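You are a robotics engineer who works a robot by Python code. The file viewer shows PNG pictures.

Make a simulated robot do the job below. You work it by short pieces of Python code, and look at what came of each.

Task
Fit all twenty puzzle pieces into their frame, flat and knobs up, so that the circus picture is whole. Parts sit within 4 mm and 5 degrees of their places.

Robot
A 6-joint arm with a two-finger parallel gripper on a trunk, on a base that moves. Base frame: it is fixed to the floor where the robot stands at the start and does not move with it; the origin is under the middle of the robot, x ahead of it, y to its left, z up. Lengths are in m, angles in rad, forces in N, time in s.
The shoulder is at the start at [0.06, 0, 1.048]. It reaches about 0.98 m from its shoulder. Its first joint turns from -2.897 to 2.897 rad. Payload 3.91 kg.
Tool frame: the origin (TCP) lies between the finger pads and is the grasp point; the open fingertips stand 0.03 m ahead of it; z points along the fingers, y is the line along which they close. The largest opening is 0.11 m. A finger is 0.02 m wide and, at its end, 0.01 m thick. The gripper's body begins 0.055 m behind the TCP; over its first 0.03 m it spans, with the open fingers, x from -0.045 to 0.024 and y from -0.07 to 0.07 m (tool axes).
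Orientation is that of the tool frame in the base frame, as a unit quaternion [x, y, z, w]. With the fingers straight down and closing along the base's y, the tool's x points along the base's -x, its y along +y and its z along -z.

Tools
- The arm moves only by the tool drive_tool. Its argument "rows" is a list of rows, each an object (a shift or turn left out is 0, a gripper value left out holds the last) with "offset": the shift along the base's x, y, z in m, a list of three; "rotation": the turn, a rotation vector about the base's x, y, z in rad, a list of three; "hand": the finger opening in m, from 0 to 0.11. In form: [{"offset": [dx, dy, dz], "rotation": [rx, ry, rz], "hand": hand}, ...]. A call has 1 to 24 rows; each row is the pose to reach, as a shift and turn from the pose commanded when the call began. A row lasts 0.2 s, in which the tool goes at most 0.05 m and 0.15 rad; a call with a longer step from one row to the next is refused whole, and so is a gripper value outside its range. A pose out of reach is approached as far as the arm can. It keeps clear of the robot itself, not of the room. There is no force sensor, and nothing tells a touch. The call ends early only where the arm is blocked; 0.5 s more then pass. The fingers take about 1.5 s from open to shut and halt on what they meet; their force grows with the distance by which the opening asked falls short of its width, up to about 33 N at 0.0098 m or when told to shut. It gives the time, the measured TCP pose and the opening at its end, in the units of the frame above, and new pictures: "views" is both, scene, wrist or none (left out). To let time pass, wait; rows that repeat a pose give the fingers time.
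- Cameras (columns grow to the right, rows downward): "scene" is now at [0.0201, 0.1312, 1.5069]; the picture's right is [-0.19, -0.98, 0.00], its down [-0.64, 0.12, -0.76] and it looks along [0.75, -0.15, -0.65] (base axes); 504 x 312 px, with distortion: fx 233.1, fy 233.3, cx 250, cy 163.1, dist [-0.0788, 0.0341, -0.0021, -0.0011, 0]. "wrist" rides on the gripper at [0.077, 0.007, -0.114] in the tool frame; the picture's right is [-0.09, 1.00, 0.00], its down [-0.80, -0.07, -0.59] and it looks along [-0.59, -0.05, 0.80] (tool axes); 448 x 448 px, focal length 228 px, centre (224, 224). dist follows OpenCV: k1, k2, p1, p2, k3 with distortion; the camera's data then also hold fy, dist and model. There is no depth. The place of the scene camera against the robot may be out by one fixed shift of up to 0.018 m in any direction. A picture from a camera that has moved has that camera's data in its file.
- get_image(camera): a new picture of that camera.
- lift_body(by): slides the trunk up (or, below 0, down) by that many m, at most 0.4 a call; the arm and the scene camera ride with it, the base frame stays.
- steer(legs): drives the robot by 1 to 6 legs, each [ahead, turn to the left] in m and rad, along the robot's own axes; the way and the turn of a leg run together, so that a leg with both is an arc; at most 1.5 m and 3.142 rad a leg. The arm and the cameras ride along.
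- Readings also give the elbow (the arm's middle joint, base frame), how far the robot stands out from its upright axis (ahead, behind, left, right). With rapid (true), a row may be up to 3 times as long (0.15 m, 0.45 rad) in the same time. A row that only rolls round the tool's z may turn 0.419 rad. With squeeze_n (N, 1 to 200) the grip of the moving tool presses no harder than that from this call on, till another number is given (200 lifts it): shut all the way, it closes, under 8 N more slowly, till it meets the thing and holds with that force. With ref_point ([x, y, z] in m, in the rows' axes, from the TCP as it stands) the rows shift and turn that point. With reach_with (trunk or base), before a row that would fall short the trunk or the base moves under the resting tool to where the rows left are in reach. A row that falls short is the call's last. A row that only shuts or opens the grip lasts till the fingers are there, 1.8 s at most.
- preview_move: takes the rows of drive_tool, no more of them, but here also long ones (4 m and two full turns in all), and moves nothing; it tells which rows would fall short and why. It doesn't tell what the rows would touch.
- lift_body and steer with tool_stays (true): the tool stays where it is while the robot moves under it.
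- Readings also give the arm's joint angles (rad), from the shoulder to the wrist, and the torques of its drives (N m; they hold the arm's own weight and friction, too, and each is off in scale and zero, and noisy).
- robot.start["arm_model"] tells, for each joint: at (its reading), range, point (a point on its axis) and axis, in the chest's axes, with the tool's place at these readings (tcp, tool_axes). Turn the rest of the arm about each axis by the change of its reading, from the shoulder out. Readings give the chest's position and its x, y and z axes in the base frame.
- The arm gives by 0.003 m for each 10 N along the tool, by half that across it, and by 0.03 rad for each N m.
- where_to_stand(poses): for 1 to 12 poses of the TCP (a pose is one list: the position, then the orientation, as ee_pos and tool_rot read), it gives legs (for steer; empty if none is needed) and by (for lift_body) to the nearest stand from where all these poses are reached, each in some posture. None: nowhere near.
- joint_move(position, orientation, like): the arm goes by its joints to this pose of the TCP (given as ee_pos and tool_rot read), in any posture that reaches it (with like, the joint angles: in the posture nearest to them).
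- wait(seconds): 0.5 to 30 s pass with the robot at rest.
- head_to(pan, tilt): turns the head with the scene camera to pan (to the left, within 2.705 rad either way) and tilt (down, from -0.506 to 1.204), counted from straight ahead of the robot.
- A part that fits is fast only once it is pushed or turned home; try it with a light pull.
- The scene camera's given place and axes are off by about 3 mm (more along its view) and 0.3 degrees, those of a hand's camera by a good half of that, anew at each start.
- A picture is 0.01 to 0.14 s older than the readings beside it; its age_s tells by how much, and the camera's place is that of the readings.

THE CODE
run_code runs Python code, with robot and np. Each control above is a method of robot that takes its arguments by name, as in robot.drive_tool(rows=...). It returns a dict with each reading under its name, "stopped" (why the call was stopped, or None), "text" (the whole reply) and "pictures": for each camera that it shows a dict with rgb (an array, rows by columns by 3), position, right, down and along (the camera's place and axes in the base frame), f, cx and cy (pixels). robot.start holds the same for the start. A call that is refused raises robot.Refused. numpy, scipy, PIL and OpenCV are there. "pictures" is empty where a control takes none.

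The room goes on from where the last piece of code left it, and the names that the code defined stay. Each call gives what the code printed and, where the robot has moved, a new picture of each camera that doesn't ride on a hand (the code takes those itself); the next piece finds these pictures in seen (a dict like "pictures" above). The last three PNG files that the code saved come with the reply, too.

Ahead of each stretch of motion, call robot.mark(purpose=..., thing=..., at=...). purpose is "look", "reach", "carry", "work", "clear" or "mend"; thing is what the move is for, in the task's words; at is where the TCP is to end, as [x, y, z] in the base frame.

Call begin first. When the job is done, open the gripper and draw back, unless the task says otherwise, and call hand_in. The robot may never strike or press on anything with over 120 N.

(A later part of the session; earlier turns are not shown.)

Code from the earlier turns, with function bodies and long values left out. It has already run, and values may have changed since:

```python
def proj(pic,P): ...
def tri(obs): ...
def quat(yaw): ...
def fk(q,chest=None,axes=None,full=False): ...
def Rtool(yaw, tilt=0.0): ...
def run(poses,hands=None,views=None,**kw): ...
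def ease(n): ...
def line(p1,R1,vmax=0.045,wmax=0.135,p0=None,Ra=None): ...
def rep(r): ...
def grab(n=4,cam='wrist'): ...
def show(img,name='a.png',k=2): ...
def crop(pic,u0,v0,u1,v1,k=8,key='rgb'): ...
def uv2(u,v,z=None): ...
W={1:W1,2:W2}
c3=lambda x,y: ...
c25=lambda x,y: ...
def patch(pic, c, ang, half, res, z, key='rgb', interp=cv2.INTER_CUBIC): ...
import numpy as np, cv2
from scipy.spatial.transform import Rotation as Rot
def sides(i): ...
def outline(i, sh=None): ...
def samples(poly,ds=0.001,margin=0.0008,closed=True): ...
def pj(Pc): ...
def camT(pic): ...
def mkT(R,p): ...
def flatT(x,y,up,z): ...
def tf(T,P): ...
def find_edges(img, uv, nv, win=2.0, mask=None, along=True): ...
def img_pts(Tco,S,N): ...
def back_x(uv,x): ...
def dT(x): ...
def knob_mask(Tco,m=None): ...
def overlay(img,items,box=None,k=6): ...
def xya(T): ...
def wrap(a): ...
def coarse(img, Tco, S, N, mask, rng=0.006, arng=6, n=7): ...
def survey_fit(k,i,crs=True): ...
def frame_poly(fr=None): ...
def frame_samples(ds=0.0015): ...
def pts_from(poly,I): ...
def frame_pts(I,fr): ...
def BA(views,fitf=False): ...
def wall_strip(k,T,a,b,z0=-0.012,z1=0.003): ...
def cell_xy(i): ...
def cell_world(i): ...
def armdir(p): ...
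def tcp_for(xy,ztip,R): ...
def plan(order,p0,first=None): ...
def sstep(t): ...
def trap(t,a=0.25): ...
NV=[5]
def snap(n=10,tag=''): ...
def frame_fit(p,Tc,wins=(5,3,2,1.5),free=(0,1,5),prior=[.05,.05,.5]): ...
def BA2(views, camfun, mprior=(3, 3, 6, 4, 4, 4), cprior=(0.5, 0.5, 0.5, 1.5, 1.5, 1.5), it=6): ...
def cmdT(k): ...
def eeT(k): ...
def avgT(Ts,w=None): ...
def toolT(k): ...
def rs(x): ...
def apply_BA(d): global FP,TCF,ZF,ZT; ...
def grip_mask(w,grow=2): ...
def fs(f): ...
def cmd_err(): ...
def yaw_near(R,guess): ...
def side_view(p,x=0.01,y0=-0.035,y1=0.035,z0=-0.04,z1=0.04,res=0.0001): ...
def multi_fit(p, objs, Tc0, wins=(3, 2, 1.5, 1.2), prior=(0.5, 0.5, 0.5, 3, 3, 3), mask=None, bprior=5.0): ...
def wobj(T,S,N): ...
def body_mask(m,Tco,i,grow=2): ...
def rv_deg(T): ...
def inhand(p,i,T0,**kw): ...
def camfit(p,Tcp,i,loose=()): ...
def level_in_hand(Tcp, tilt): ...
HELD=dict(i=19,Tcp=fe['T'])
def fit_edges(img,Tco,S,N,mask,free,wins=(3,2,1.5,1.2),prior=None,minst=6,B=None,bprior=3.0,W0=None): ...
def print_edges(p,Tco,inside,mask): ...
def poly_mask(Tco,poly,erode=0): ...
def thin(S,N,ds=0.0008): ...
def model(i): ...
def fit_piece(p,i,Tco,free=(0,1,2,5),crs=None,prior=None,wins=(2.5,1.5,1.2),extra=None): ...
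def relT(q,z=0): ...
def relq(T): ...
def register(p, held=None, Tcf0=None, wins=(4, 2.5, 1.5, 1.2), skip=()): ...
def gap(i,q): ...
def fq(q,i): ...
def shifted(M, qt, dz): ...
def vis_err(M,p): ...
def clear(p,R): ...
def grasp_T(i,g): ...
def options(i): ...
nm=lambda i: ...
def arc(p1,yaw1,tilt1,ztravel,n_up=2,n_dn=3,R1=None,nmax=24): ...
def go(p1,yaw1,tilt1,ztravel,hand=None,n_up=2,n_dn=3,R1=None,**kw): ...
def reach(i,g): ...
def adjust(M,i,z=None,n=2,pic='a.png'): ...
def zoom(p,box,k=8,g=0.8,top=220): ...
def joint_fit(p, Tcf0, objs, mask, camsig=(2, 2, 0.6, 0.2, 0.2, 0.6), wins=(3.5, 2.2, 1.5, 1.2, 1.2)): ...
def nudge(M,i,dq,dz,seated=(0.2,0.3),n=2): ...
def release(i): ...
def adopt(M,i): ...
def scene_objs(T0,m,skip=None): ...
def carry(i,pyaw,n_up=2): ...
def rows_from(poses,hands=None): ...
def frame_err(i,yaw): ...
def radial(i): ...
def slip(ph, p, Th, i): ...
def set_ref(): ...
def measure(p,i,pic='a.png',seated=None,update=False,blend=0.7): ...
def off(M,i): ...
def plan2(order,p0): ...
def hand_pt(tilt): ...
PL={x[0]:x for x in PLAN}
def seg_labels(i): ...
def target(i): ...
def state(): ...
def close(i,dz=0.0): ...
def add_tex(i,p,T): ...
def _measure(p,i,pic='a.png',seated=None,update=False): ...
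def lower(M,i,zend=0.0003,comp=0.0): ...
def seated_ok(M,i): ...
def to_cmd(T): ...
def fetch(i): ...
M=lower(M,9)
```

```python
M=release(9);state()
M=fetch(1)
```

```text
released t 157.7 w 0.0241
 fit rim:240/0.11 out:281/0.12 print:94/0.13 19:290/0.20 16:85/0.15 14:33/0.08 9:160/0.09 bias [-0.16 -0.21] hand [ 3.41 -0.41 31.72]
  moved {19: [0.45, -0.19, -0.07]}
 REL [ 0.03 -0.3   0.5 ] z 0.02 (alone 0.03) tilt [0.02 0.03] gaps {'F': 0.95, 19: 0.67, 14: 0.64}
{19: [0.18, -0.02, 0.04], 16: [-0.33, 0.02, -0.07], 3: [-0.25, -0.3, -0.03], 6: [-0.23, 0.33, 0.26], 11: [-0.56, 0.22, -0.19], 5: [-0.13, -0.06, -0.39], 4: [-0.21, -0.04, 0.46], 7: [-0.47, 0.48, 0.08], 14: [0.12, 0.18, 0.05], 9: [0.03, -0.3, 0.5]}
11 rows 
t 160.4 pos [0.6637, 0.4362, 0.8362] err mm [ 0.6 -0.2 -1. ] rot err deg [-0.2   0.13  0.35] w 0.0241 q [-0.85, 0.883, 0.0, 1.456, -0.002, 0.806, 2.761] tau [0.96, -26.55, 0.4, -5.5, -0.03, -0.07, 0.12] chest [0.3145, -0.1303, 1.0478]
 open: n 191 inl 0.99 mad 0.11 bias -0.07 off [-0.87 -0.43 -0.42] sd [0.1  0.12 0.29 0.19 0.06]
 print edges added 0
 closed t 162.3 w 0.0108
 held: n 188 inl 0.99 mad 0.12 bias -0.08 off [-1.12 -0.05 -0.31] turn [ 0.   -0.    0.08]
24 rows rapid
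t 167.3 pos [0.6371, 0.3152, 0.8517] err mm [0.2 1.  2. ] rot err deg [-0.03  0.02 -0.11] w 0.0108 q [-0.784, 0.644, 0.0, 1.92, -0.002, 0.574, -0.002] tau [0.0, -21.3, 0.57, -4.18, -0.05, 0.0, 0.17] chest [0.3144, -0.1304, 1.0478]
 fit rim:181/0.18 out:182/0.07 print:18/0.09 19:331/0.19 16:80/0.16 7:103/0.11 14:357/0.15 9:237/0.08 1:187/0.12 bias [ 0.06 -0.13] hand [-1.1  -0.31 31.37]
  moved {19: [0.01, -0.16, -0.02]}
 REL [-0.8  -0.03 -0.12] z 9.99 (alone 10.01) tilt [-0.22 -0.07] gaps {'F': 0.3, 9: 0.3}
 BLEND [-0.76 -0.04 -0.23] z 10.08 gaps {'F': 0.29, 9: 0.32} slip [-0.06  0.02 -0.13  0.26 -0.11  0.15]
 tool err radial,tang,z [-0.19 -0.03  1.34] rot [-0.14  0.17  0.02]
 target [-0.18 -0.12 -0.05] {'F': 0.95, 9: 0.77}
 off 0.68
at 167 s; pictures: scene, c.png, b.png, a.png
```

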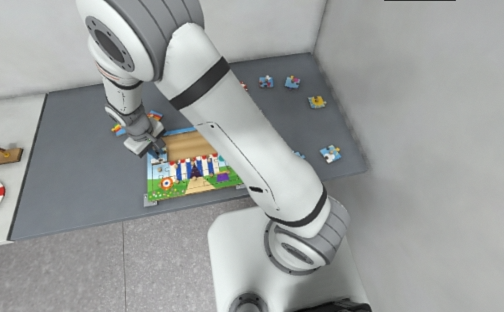

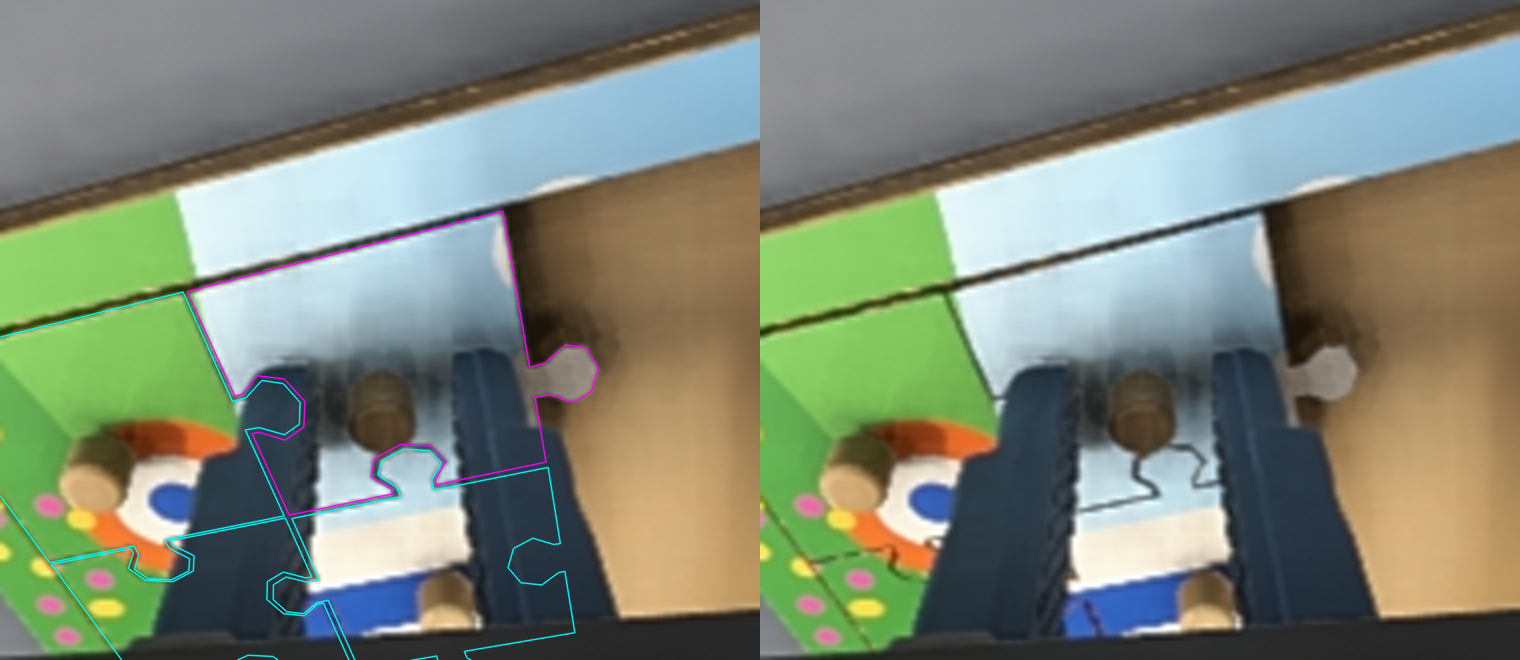

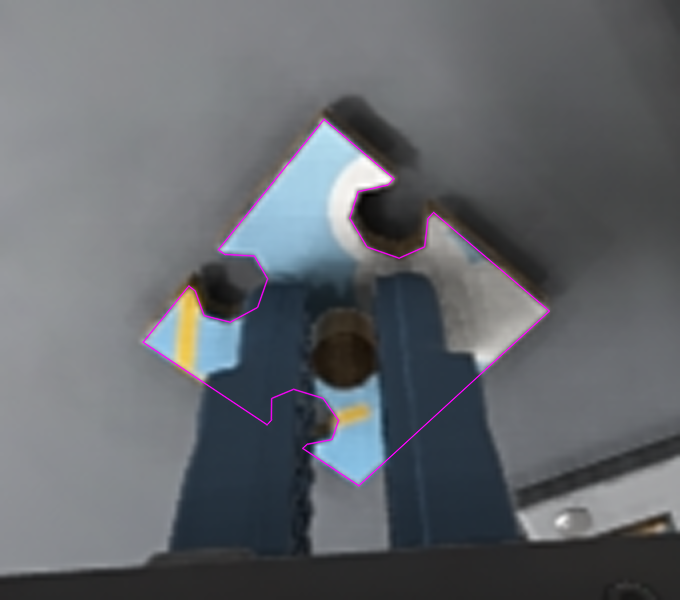

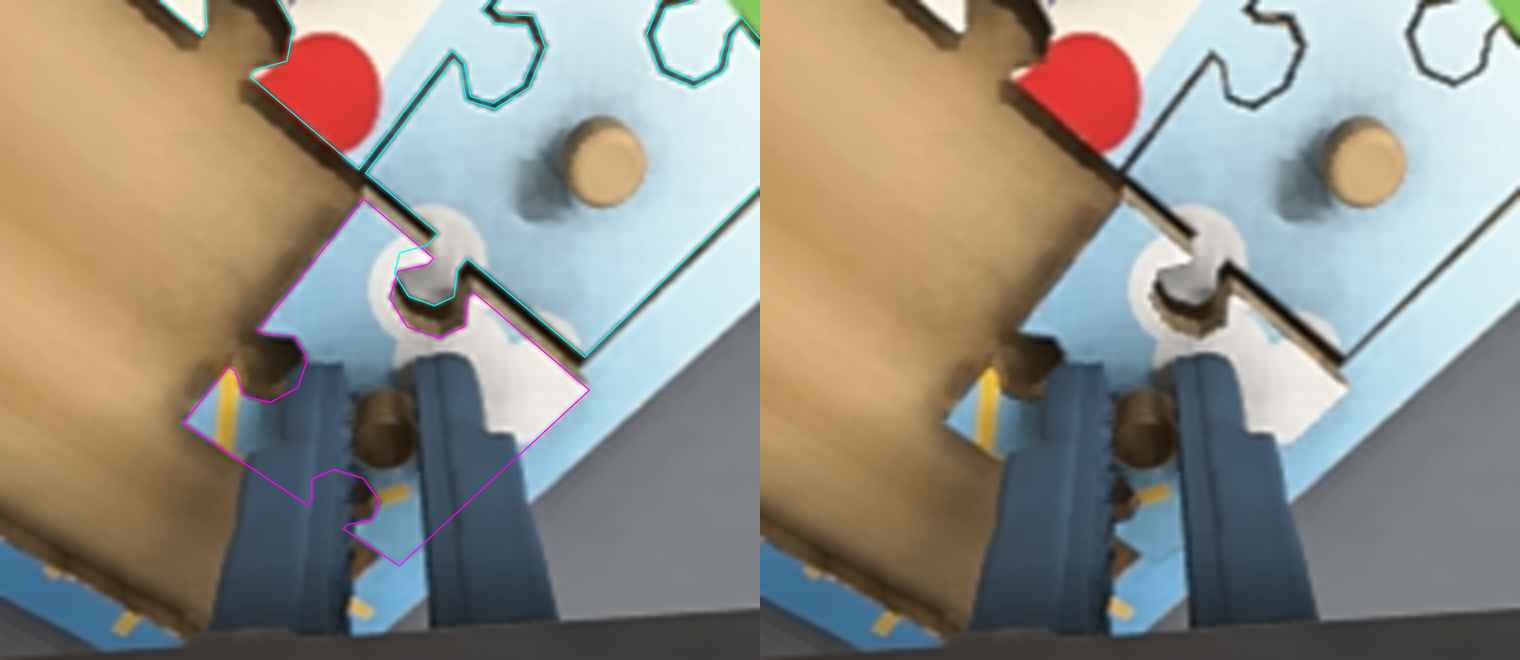

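```python
M=lower(M,1)
if seated_ok(M,1):
    M=release(1);state()
    M=fetch(18)
```

```text
aim [-0.18 -0.12 -0.05]
t 168.6 pos [0.6371, 0.314, 0.8405] err mm [0.1 0.4 0.6] rot err deg [-0.03  0.02  0.38] w 0.0108 q [-0.782, 0.661, 0.0, 1.922, -0.002, 0.553, -0.012] tau [1.16, -19.52, 0.72, -3.76, -0.08, -0.12, 0.1] chest [0.3143, -0.1306, 1.0479]
 fit rim:172/0.13 out:158/0.06 print:16/0.09 19:329/0.18 16:76/0.16 7:98/0.13 14:345/0.18 9:186/0.10 1:188/0.11 bias [ 0.05 -0.15] hand [-0.79 -0.22 30.92]
  moved {9: [0.21, -0.1, -0.44]}
 REL [-0.   -0.41  0.17] z 0.37 (alone 0.35) tilt [-0.16 -0.14] gaps {'F': 1.07, 9: 0.72}
 BLEND [-0.07 -0.23  0.23] z 0.15 gaps {'F': 0.98, 9: 0.64} slip [ 0.09 -0.26  0.31  0.35 -0.07 -0.08]
 tool err radial,tang,z [-0.25 -0.08  1.06] rot [-0.13  0.19  0.37]
 released t 169.4 w 0.024
 fit rim:177/0.18 out:154/0.06 print:16/0.07 19:328/0.17 16:72/0.15 7:96/0.15 14:342/0.18 9:187/0.09 1:187/0.12 bias [ 0.07 -0.14] hand [-0.76 -0.66 30.65]
  moved {9: [0.22, -0.08, -0.43]}
 REL [0.21 0.02 0.34] z 0.02 (alone 0.14) tilt [-0.08 -0.08] gaps {'F': 1.22, 9: 0.53}
{19: [0.15, -0.2, 0.01], 16: [-0.4, -0.0, -0.03], 3: [-0.25, -0.3, -0.03], 6: [-0.23, 0.33, 0.26], 11: [-0.56, 0.22, -0.19], 5: [-0.13, -0.06, -0.39], 4: [-0.21, -0.04, 0.46], 7: [-0.56, 0.54, 0.26], 14: [-0.06, 0.35, 0.24], 9: [0.32, -0.44, 0.18], 1: [0.21, 0.02, 0.34]}
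20 rows 
t 173.8 pos [0.6432, -0.1357, 0.8385] err mm [0.3 0.5 0.2] rot err deg [-0.22 -0.18  0.19] w 0.024 q [0.284, 0.421, 0.0, 2.532, -0.108, 0.358, -0.098] tau [1.24, -14.28, 0.67, -1.18, -0.12, 0.14, 0.09] chest [0.3144, -0.1306, 1.0478]
 open: n 219 inl 0.93 mad 0.11 bias -0.02 off [-0.89  0.12  0.63] sd [0.09 0.05 0.3  0.18 0.06]
 print edges added 0
 closed t 175.0 w 0.0113
 held: n 241 inl 0.92 mad 0.12 bias -0.03 off [-0.33 -0.   -0.04] turn [-0.   -0.   -0.05]
18 rows 
t 179.0 pos [0.6491, 0.2635, 0.8512] err mm [-1.5 -0.4  0. ] rot err deg [-0.04 -0.09  0.2 ] w 0.0113 q [-0.745, 0.639, 0.0, 1.939, -0.154, 0.71, -0.459] tau [1.02, -21.3, 0.74, -3.56, -0.14, 0.14, 0.14] chest [0.3143, -0.1305, 1.0478]
 fit rim:231/0.09 out:229/0.11 print:113/0.11 19:442/0.12 16:315/0.15 3:308/0.16 6:24/0.10 4:121/0.39 7:322/0.28 14:343/0.15 9:151/0.09 1:30/0.04 18:233/0.14 bias [-0.09 -0.24] hand [-4.09 -0.35 32.28]
  moved {3: [-0.16, 0.07, -0.09], 4: [-0.17, 0.26, 0.27]}
 REL [-0.17 -0.26  0.03] z 9.13 (alone 8.58) tilt [-0.59 -0.05] gaps {'F': 43.21, 14: 0.46, 1: 0.55}
 BLEND [-0.35 -0.24  0.01] z 8.69 gaps {'F': 43.03, 14: 0.47, 1: 0.42} slip [ 0.26 -0.03  0.63  0.12 -0.4   0.02]
 tool err radial,tang,z [-0.63 -0.18  0.19] rot [-0.2   0.05  0.21]
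 target [-0.01  0.01 -0.  ] {'F': 43.18, 14: 0.8, 1: 0.84}
 off 0.44
at 179 s; pictures: scene, c.png, b.png, a.png
```

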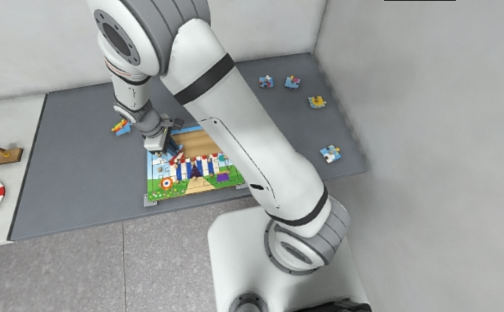

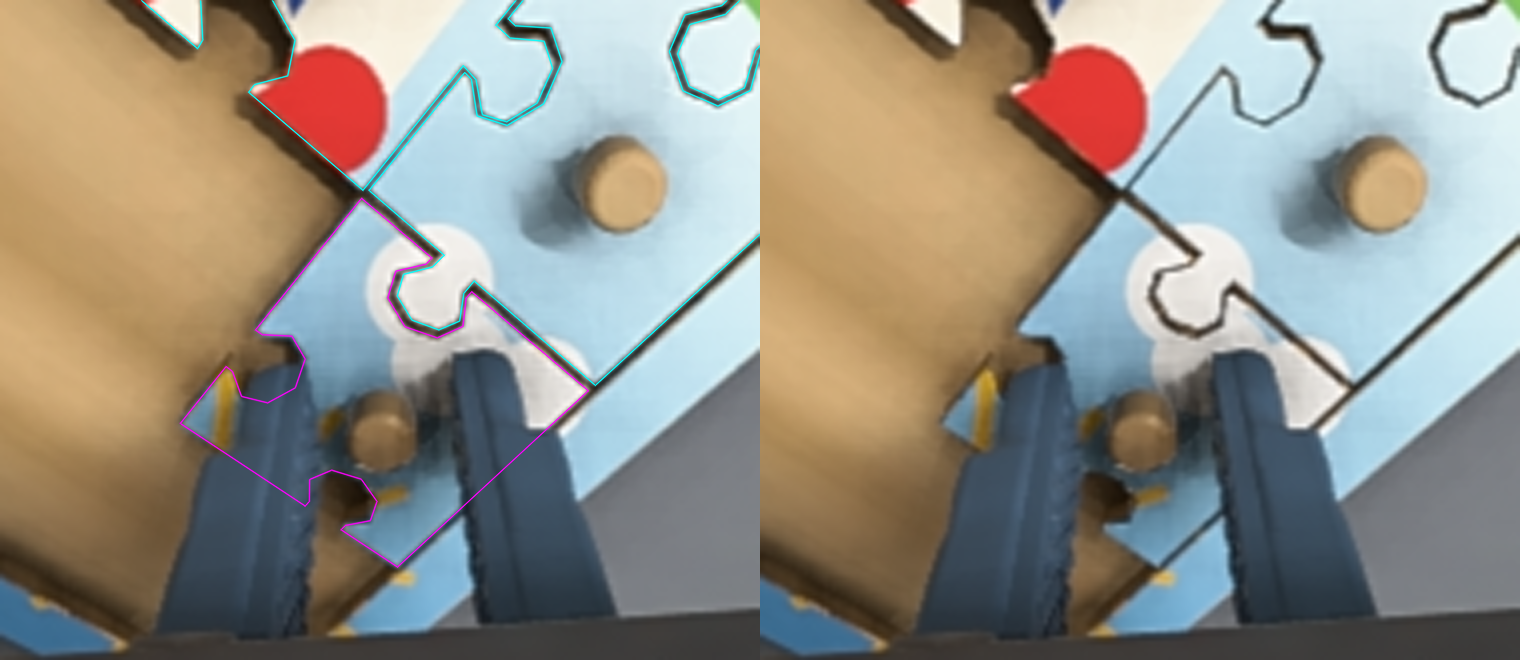

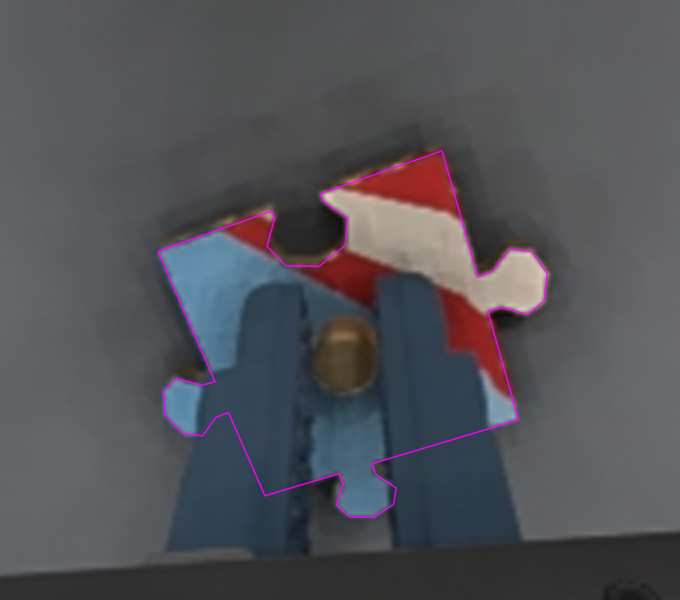

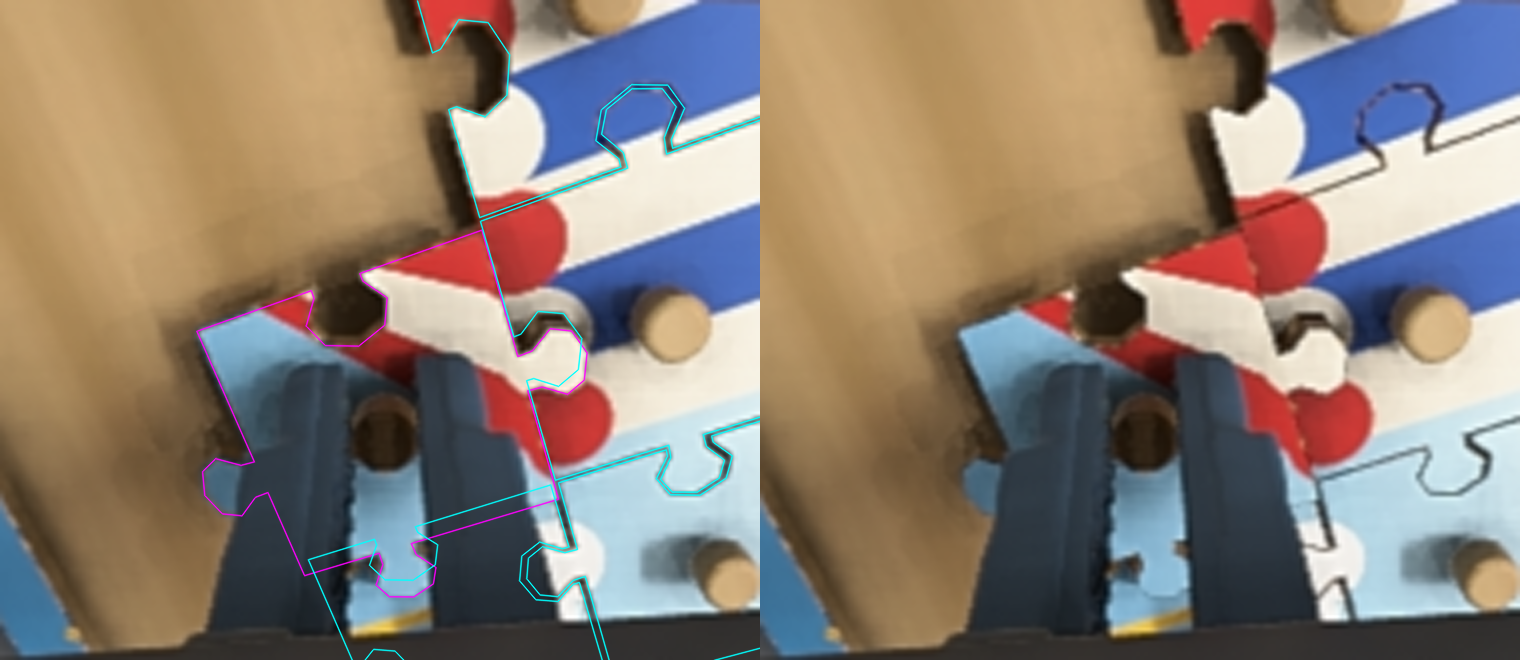

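```python
M=lower(M,18)
if seated_ok(M,18):
    M=release(18);state()
    M=fetch(8)
```

```text
aim [-0.01  0.01 -0.  ]
t 180.1 pos [0.6496, 0.2645, 0.8436] err mm [-1.3  0.9  0.8] rot err deg [-0.2  -0.09  0.21] w 0.0114 q [-0.745, 0.656, 0.0, 1.939, -0.155, 0.695, -0.456] tau [0.79, -21.46, 0.15, -4.01, -0.08, 0.18, 0.09] chest [0.3144, -0.1303, 1.0478]
 fit rim:223/0.13 out:171/0.12 print:113/0.11 19:439/0.12 16:316/0.14 3:299/0.20 6:15/0.15 4:109/0.36 7:319/0.27 14:344/0.15 9:149/0.09 1:17/0.10 18:234/0.10 bias [-0.05 -0.24] hand [-4.06 -0.45 32.22]
  moved {4: [-0.05, 0.16, 0.26], 14: [0.01, -0.2, -0.05]}
 REL [ 0.22 -0.05 -0.05] z 1.08 (alone 0.63) tilt [-0.75 -0.08] gaps {'F': 43.23, 14: 0.67, 1: 0.78}
 BLEND [ 0.01 -0.1  -0.02] z 0.59 gaps {'F': 43.28, 14: 0.68, 1: 0.83} slip [ 0.3   0.06  0.7   0.2  -0.56 -0.04]
 tool err radial,tang,z [-0.71 -0.11  0.46] rot [-0.21  0.09  0.21]
 released t 180.7 w 0.0245
 fit rim:224/0.12 out:164/0.11 print:112/0.10 19:438/0.12 16:315/0.16 3:298/0.19 6:13/0.16 4:109/0.34 7:323/0.29 14:335/0.15 9:120/0.08 1:13/0.16 18:223/0.10 bias [-0.05 -0.24] hand [-4.25 -0.31 32.56]
  moved {4: [-0.05, 0.22, 0.26], 14: [-0.0, -0.2, -0.04]}
 REL [-0.16 -0.01  0.07] z 0.01 (alone -0.15) tilt [-0.16  0.1 ] gaps {'F': 43.2, 14: 0.94, 1: 0.72}
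{19: [0.19, -0.17, -0.04], 16: [-0.31, -0.02, -0.1], 3: [-0.42, -0.19, -0.2], 6: [-0.23, 0.33, 0.26], 11: [-0.56, 0.22, -0.19], 5: [-0.13, -0.06, -0.39], 4: [-0.43, 0.44, 1.0], 7: [-0.61, 0.38, 0.12], 14: [-0.01, 0.05, 0.24], 9: [0.35, -0.42, 0.13], 1: [0.16, -0.04, 0.33], 18: [-0.16, -0.01, 0.07]}
16 rows 
t 184.4 pos [0.9562, 0.0701, 0.8382] err mm [-1.6 -0.9  1. ] rot err deg [ 0.04 -0.1   0.22] w 0.0245 q [-0.072, 0.857, 0.0, 1.51, -0.002, 0.773, -2.114] tau [0.44, -26.79, 0.48, -4.84, -0.08, -0.09, 0.11] chest [0.3144, -0.1305, 1.0478]
 open: n 341 inl 0.95 mad 0.14 bias 0.05 off [-1.54 -0.78  0.08] sd [0.07 0.12 0.23 0.13 0.06]
 print edges added 3
 closed t 186.0 w 0.0108
 held: n 303 inl 0.93 mad 0.13 bias 0.03 off [-1.29 -0.04  0.38] turn [-0.    0.   -0.25]
24 rows rapid
t 191.2 pos [0.6631, 0.2104, 0.8505] err mm [-0.3  0.4  0.1] rot err deg [ 0.19 -0.11  0.28] w 0.0108 q [-0.606, 0.541, 0.0, 2.142, 0.003, 0.459, 1.023] tau [1.1, -18.53, 0.22, -3.44, -0.05, -0.06, 0.0] chest [0.3143, -0.1305, 1.0478]
 fit rim:219/0.17 out:108/0.04 print:40/0.14 16:59/0.16 3:242/0.16 6:323/0.17 11:145/0.11 5:347/0.09 4:316/0.20 7:289/0.26 14:365/0.13 9:141/0.07 1:299/0.12 18:302/0.08 8:303/0.13 bias [ 0.12 -0.15] hand [-1.34 -0.3  32.03]
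  moved {6: [-0.09, 0.2, -0.03], 4: [0.11, -0.28, -0.41], 9: [0.02, 0.16, -0.12], 1: [-0.01, -0.06, -0.24]}
 REL [-0.81  0.34 -0.11] z 9.25 (alone 9.05) tilt [-0.19  0.06] gaps {'F': 42.86, 7: 0.76, 18: 0.33}
 BLEND [-0.85  0.21 -0.08] z 9.39 gaps {'F': 42.98, 7: 0.8, 18: 0.35} slip [ 0.05  0.18 -0.2  -0.14 -0.37 -0.04]
 tool err radial,tang,z [0.2  0.53 0.6 ] rot [ 0.18 -0.02  0.28]
 target [-0.26  0.07 -0.08] {'F': 43.12, 7: 0.77, 18: 0.81}
 off 0.6
at 191 s; pictures: scene, c.png, b.png, a.png
```

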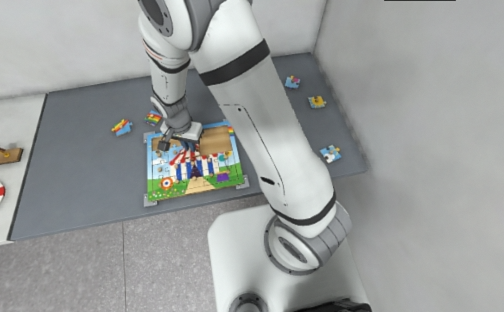

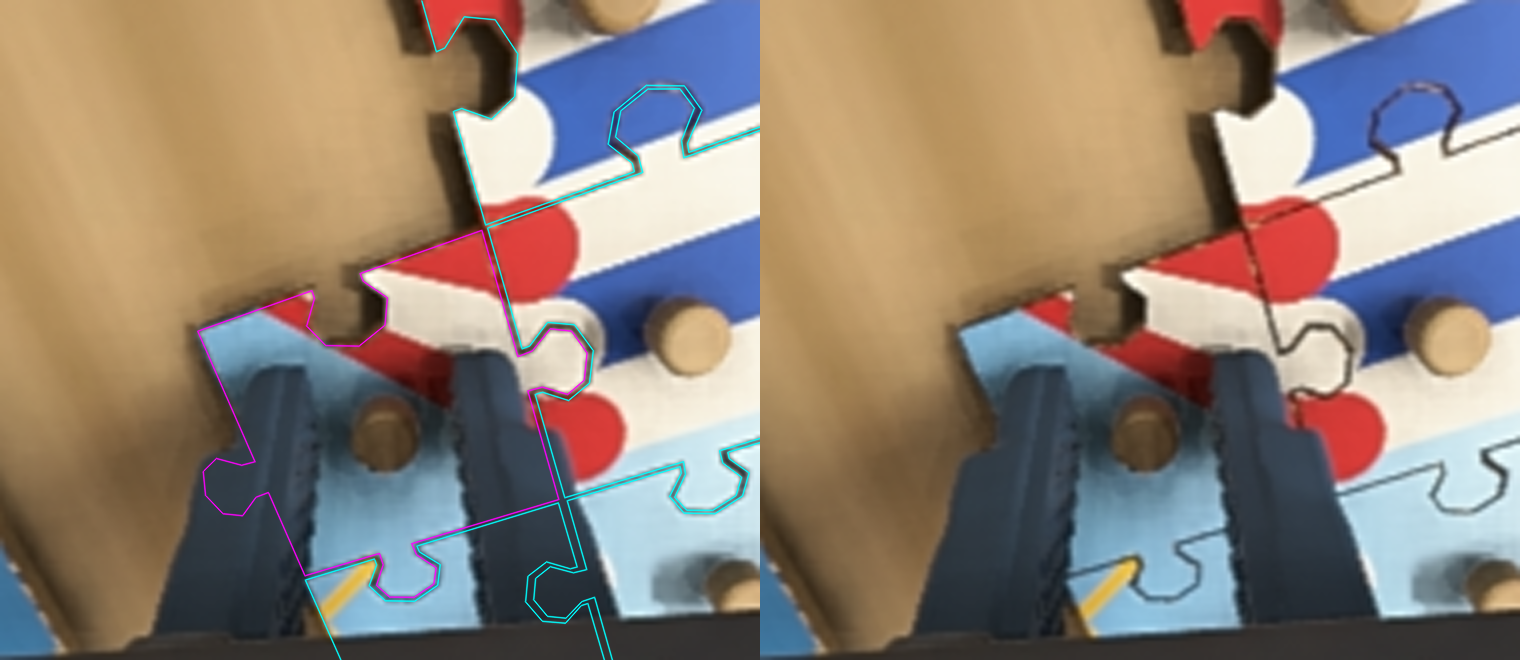

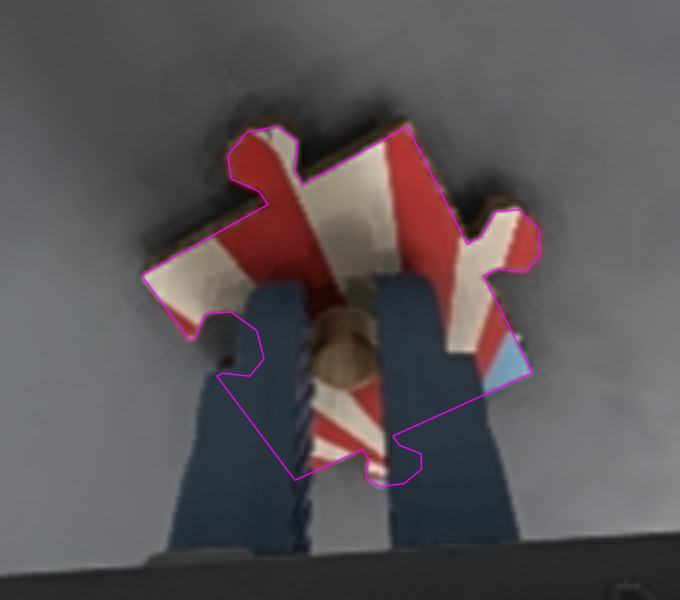

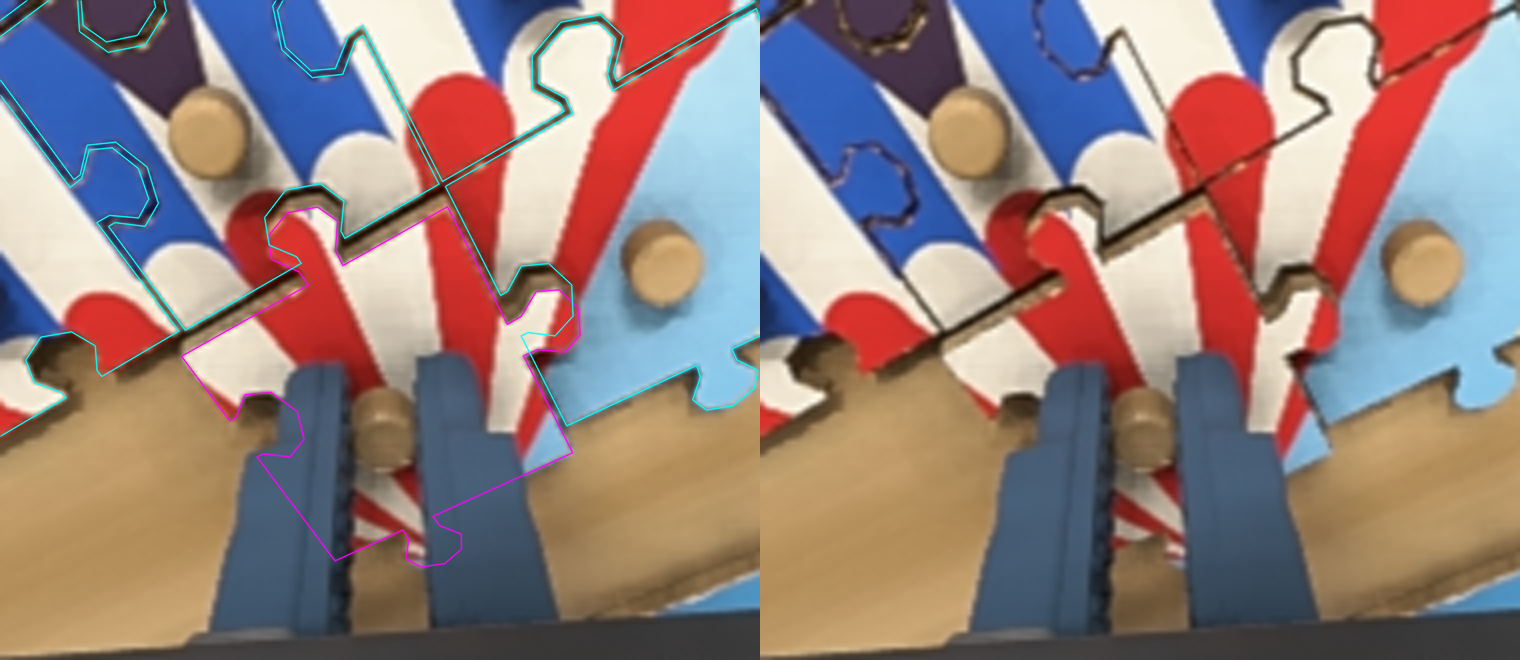

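```python
M=lower(M,8)
if seated_ok(M,8):
    M=release(8);state()
    M=fetch(13)
```

```text
aim [-0.26  0.07 -0.08]
t 192.6 pos [0.6628, 0.2096, 0.8432] err mm [-0.7  0.2  1.9] rot err deg [ 0.19 -0.11  0.28] w 0.0108 q [-0.604, 0.562, 0.0, 2.142, 0.003, 0.436, 1.019] tau [1.19, -19.76, 0.12, -3.06, -0.21, -0.01, 0.13] chest [0.3143, -0.1305, 1.0478]
 fit rim:186/0.16 out:82/0.04 print:25/0.09 16:50/0.18 3:239/0.18 6:293/0.17 11:136/0.12 5:346/0.09 4:316/0.20 7:252/0.22 14:352/0.13 9:137/0.09 1:302/0.12 18:299/0.09 8:308/0.12 bias [ 0.13 -0.17] hand [-1.01 -0.28 31.66]
  moved {}
 REL [ 0.01  0.14 -0.24] z 0.52 (alone 0.32) tilt [-0.28 -0.01] gaps {'F': 43.08, 7: 0.57, 18: 0.52}
 BLEND [ 0.09  0.22 -0.13] z 0.40 gaps {'F': 42.99, 7: 0.42, 18: 0.47} slip [-0.11 -0.11  0.17 -0.08 -0.48 -0.16]
 tool err radial,tang,z [0.16 0.07 0.59] rot [ 0.21 -0.02  0.27]
 released t 193.4 w 0.024
 fit rim:187/0.12 out:81/0.05 print:25/0.07 16:49/0.15 3:239/0.19 6:288/0.16 11:136/0.12 5:346/0.08 4:317/0.19 7:250/0.21 14:353/0.14 9:136/0.08 1:302/0.12 18:297/0.09 8:337/0.12 bias [ 0.15 -0.17] hand [-1.07 -0.45 31.89]
  moved {}
 REL [-0.01  0.39 -0.37] z 0.03 (alone 0.23) tilt [-0.14 -0.13] gaps {'F': 42.84, 7: 0.5, 18: 0.35}
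{19: [0.19, -0.17, -0.04], 16: [-0.31, 0.05, 0.02], 3: [-0.37, -0.18, -0.06], 6: [-0.36, 0.55, 0.21], 11: [-0.76, 0.32, -0.24], 5: [-0.29, 0.05, -0.49], 4: [-0.38, 0.13, 0.5], 7: [-0.52, 0.12, 0.04], 14: [-0.04, 0.09, 0.18], 9: [0.39, -0.23, -0.03], 1: [0.16, -0.07, 0.06], 18: [-0.15, -0.03, 0.09], 8: [-0.01, 0.39, -0.37]}
14 rows 
t 196.7 pos [0.8212, 0.0013, 0.8372] err mm [-0.3 -0.9  0. ] rot err deg [-0.16  0.13  0.27] w 0.024 q [-0.021, 0.611, 0.0, 2.053, -0.003, 0.48, -0.332] tau [1.52, -20.06, 0.55, -3.59, -0.11, -0.04, 0.15] chest [0.3145, -0.1305, 1.0478]
 open: n 262 inl 0.95 mad 0.14 bias -0.07 off [-0.57 -0.27  0.3 ] sd [0.12 0.07 0.31 0.18 0.07]
 print edges added 2
 closed t 198.8 w 0.011
 held: n 284 inl 0.90 mad 0.14 bias -0.05 off [-0.61 -0.13 -0.26] turn [-0.    0.   -0.19]
24 rows 
t 203.8 pos [0.677, 0.1567, 0.8513] err mm [-0.2 -0.3  1.6] rot err deg [-0.06  0.07  0.27] w 0.0114 q [-0.492, 0.504, 0.0, 2.227, 0.007, 0.407, 2.414] tau [0.74, -18.49, 0.49, -2.86, -0.11, -0.12, 0.11] chest [0.3144, -0.1304, 1.0478]
 fit rim:181/0.14 out:171/0.11 print:38/0.07 16:145/0.18 3:375/0.14 6:279/0.11 11:20/0.11 5:56/0.08 4:216/0.19 7:310/0.18 14:335/0.17 9:14/0.17 18:243/0.15 8:533/0.16 13:276/0.20 bias [-0.19 -0.22] hand [-0.52 -0.35 31.27]
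  moved {16: [0.04, 0.01, -0.25], 6: [-0.12, -0.18, -0.05], 14: [0.18, -0.04, 0.03]}
 REL [-0.34  0.62 -0.19] z 9.54 (alone 9.25) tilt [-0.06  0.01] gaps {'F': 43.73, 4: 0.51, 8: 0.52}
 BLEND [-0.23  0.52 -0.15] z 9.30 gaps {'F': 43.62, 4: 0.47, 8: 0.67} slip [-0.15  0.15  0.35 -0.11 -0.06 -0.06]
 tool err radial,tang,z [ 1.21 -0.44  0.77] rot [ 0.03 -0.08  0.22]
 target [-0.27 -0.07 -0.25] {'F': 43.66, 4: 0.71, 8: 0.75}
 off 0.64
at 204 s; pictures: scene, c.png, b.png, a.png
```

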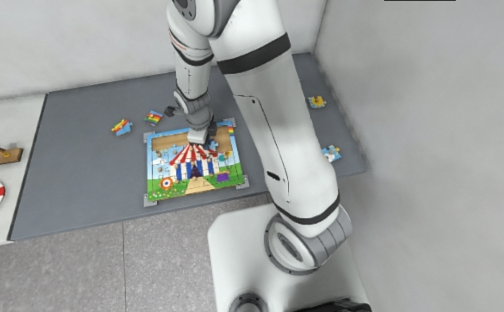

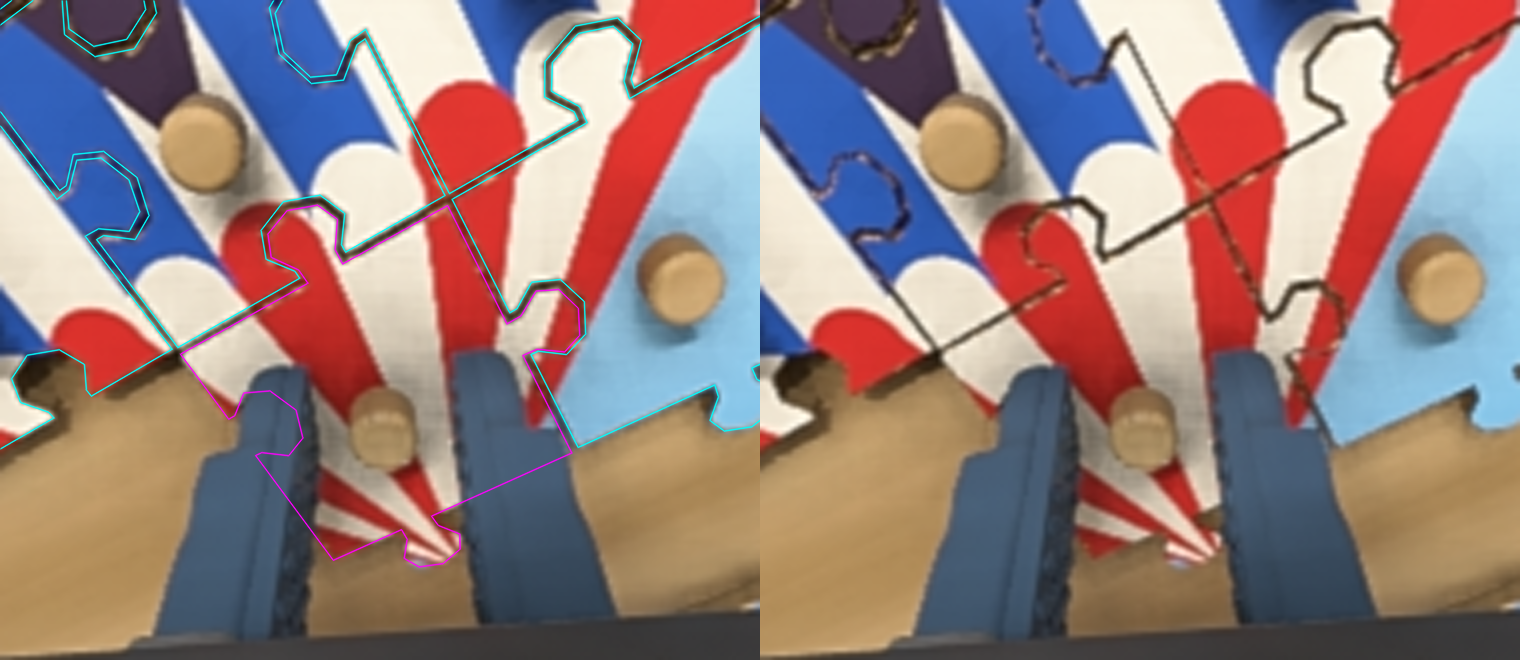

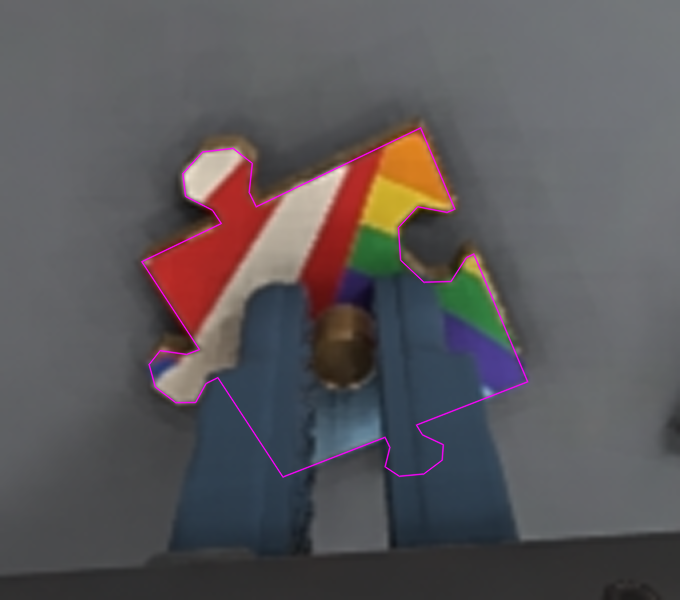

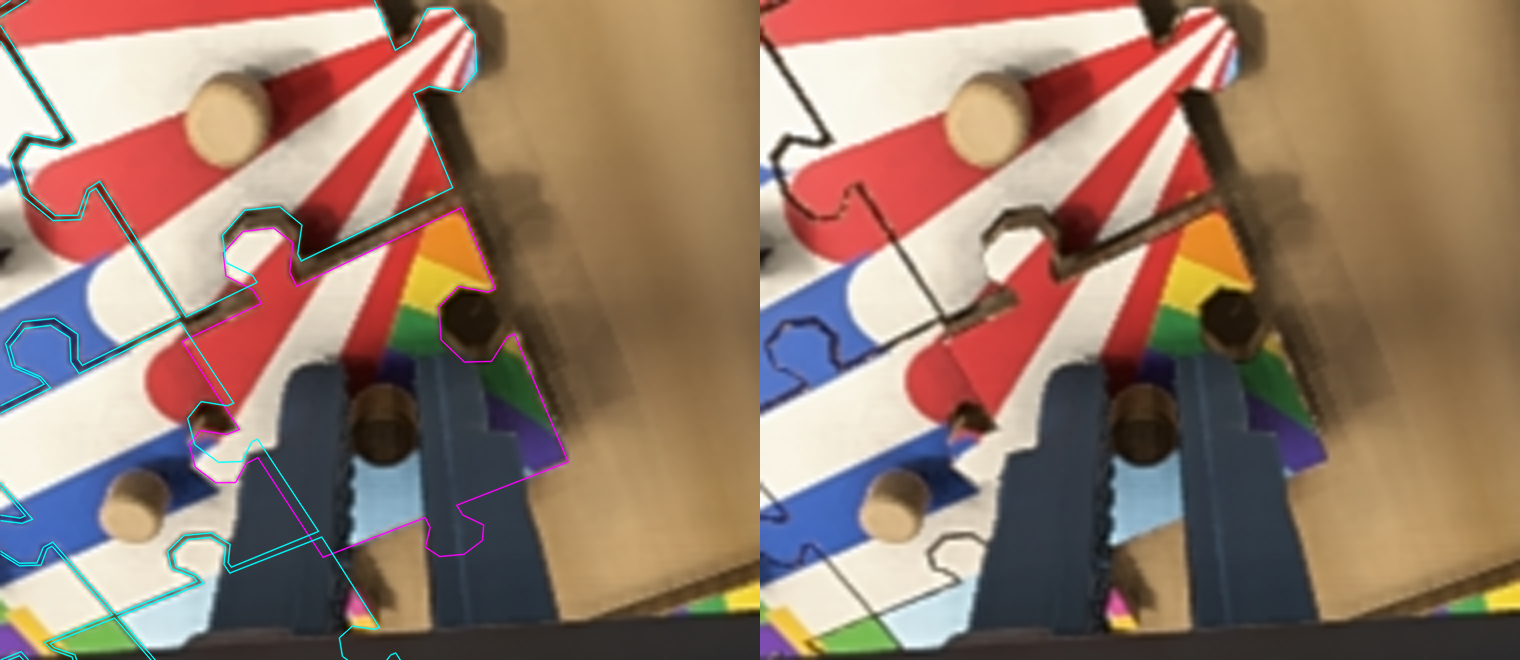

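```python
M=lower(M,13)
if seated_ok(M,13):
    M=release(13);state()
    M=fetch(12)
```

```text
aim [-0.27 -0.07 -0.25]
t 205.2 pos [0.6768, 0.1558, 0.8424] err mm [ 0.2 -1.1  1.6] rot err deg [-0.06  0.07  0.37] w 0.0114 q [-0.492, 0.524, 0.0, 2.231, 0.007, 0.386, 2.412] tau [1.28, -17.26, 0.6, -2.43, 0.01, -0.1, 0.0] chest [0.3144, -0.1304, 1.0478]
 fit rim:161/0.14 out:152/0.11 print:13/0.06 16:119/0.22 3:374/0.13 6:230/0.13 5:39/0.08 4:215/0.18 7:315/0.17 14:295/0.18 18:236/0.16 8:518/0.18 13:279/0.14 bias [-0.15 -0.22] hand [-0.51 -0.35 31.34]
  moved {}
 REL [-0.21 -0.23 -0.24] z 0.46 (alone 0.16) tilt [-0.15 -0.04] gaps {'F': 43.6, 4: 0.6, 8: 0.7}
 BLEND [-0.1  -0.33 -0.14] z 0.26 gaps {'F': 43.49, 4: 0.47, 8: 0.55} slip [-0.16  0.15  0.28 -0.02 -0.16 -0.14]
 tool err radial,tang,z [ 0.91 -0.48  0.76] rot [ 0.02 -0.04  0.36]
 released t 205.8 w 0.0243
 fit rim:161/0.11 out:152/0.09 print:11/0.07 16:114/0.21 3:374/0.14 6:226/0.13 5:33/0.08 4:173/0.21 7:311/0.17 14:290/0.18 18:235/0.15 8:520/0.17 13:264/0.14 bias [-0.14 -0.22] hand [-0.53 -0.52 31.25]
  moved {16: [0.0, 0.04, -0.18]}
 REL [ 0.01 -0.59 -0.31] z 0.00 (alone -0.27) tilt [-0.32 -0.07] gaps {'F': 43.38, 4: 0.21, 8: 0.41}
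{19: [0.19, -0.17, -0.04], 16: [-0.27, 0.1, -0.41], 3: [-0.36, -0.09, -0.13], 6: [-0.47, 0.32, 0.06], 11: [-0.76, 0.32, -0.24], 5: [-0.48, 0.07, -0.48], 4: [-0.41, 0.03, 0.44], 7: [-0.5, 0.28, 0.07], 14: [0.15, 0.05, 0.22], 9: [0.39, -0.23, -0.03], 1: [0.16, -0.07, 0.06], 18: [-0.07, -0.05, 0.19], 8: [0.02, 0.3, -0.32], 13: [0.01, -0.59, -0.31]}
19 rows 
t 209.9 pos [0.9964, -0.147, 0.8374] err mm [-0.9 -0.4  0.2] rot err deg [-0.03  0.04  0.39] w 0.0243 q [0.286, 0.881, 0.0, 1.461, -0.002, 0.801, 2.499] tau [1.73, -25.57, 0.24, -5.44, -0.08, -0.11, 0.07] chest [0.3144, -0.1305, 1.0478]
 open: n 216 inl 0.99 mad 0.10 bias -0.03 off [-0.09 -0.64  0.04] sd [0.1  0.11 0.28 0.18 0.07]
 print edges added 6
 closed t 212.1 w 0.011
 held: n 200 inl 1.00 mad 0.10 bias -0.01 off [-0.32 -0.04  0.52] turn [0.   0.   0.08]
24 rows rapid
t 217.1 pos [0.6887, 0.1058, 0.8503] err mm [-1.4  1.  -0.2] rot err deg [-0.02 -0.09 -0.05] w 0.0113 q [-0.372, 0.473, 0.0, 2.293, -0.005, 0.374, -0.454] tau [0.18, -17.37, 0.35, -2.99, -0.15, 0.1, 0.14] chest [0.3145, -0.1304, 1.0478]
 fit rim:159/0.25 out:166/0.13 print:101/0.04 19:73/0.14 16:140/0.11 3:263/0.12 6:327/0.16 11:226/0.16 5:302/0.11 4:318/0.11 7:257/0.22 14:199/0.10 9:102/0.13 8:86/0.10 13:209/0.11 12:198/0.11 bias [ 0.25 -0.27] hand [-0.04 -0.41 31.76]
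  moved {16: [-0.08, -0.15, 0.19], 3: [0.05, -0.19, -0.03], 11: [-0.22, -0.11, 0.15], 5: [0.2, -0.2, -0.1], 4: [0.18, -0.13, -0.23], 14: [-0.05, -0.21, -0.06], 9: [-0.04, -0.23, -0.08], 13: [0.19, 0.11, -0.02]}
 REL [ 0.27 -0.52 -0.24] z 10.06 (alone 9.66) tilt [-0.47 -0.17] gaps {'F': 0.77, 5: 0.41, 13: 0.47}
 BLEND [ 0.19 -0.51 -0.22] z 9.98 gaps {'F': 0.87, 5: 0.45, 13: 0.53} slip [ 0.13 -0.01  0.12  0.22 -0.31 -0.03]
 tool err radial,tang,z [-0.71 -0.53  1.01] rot [-0.17  0.02 -0.05]
 target [-0.01 -0.28  0.07] {'F': 1.14, 5: 0.72, 13: 0.68}
 off 0.46
at 217 s; pictures: scene, c.png, b.png, a.png
```

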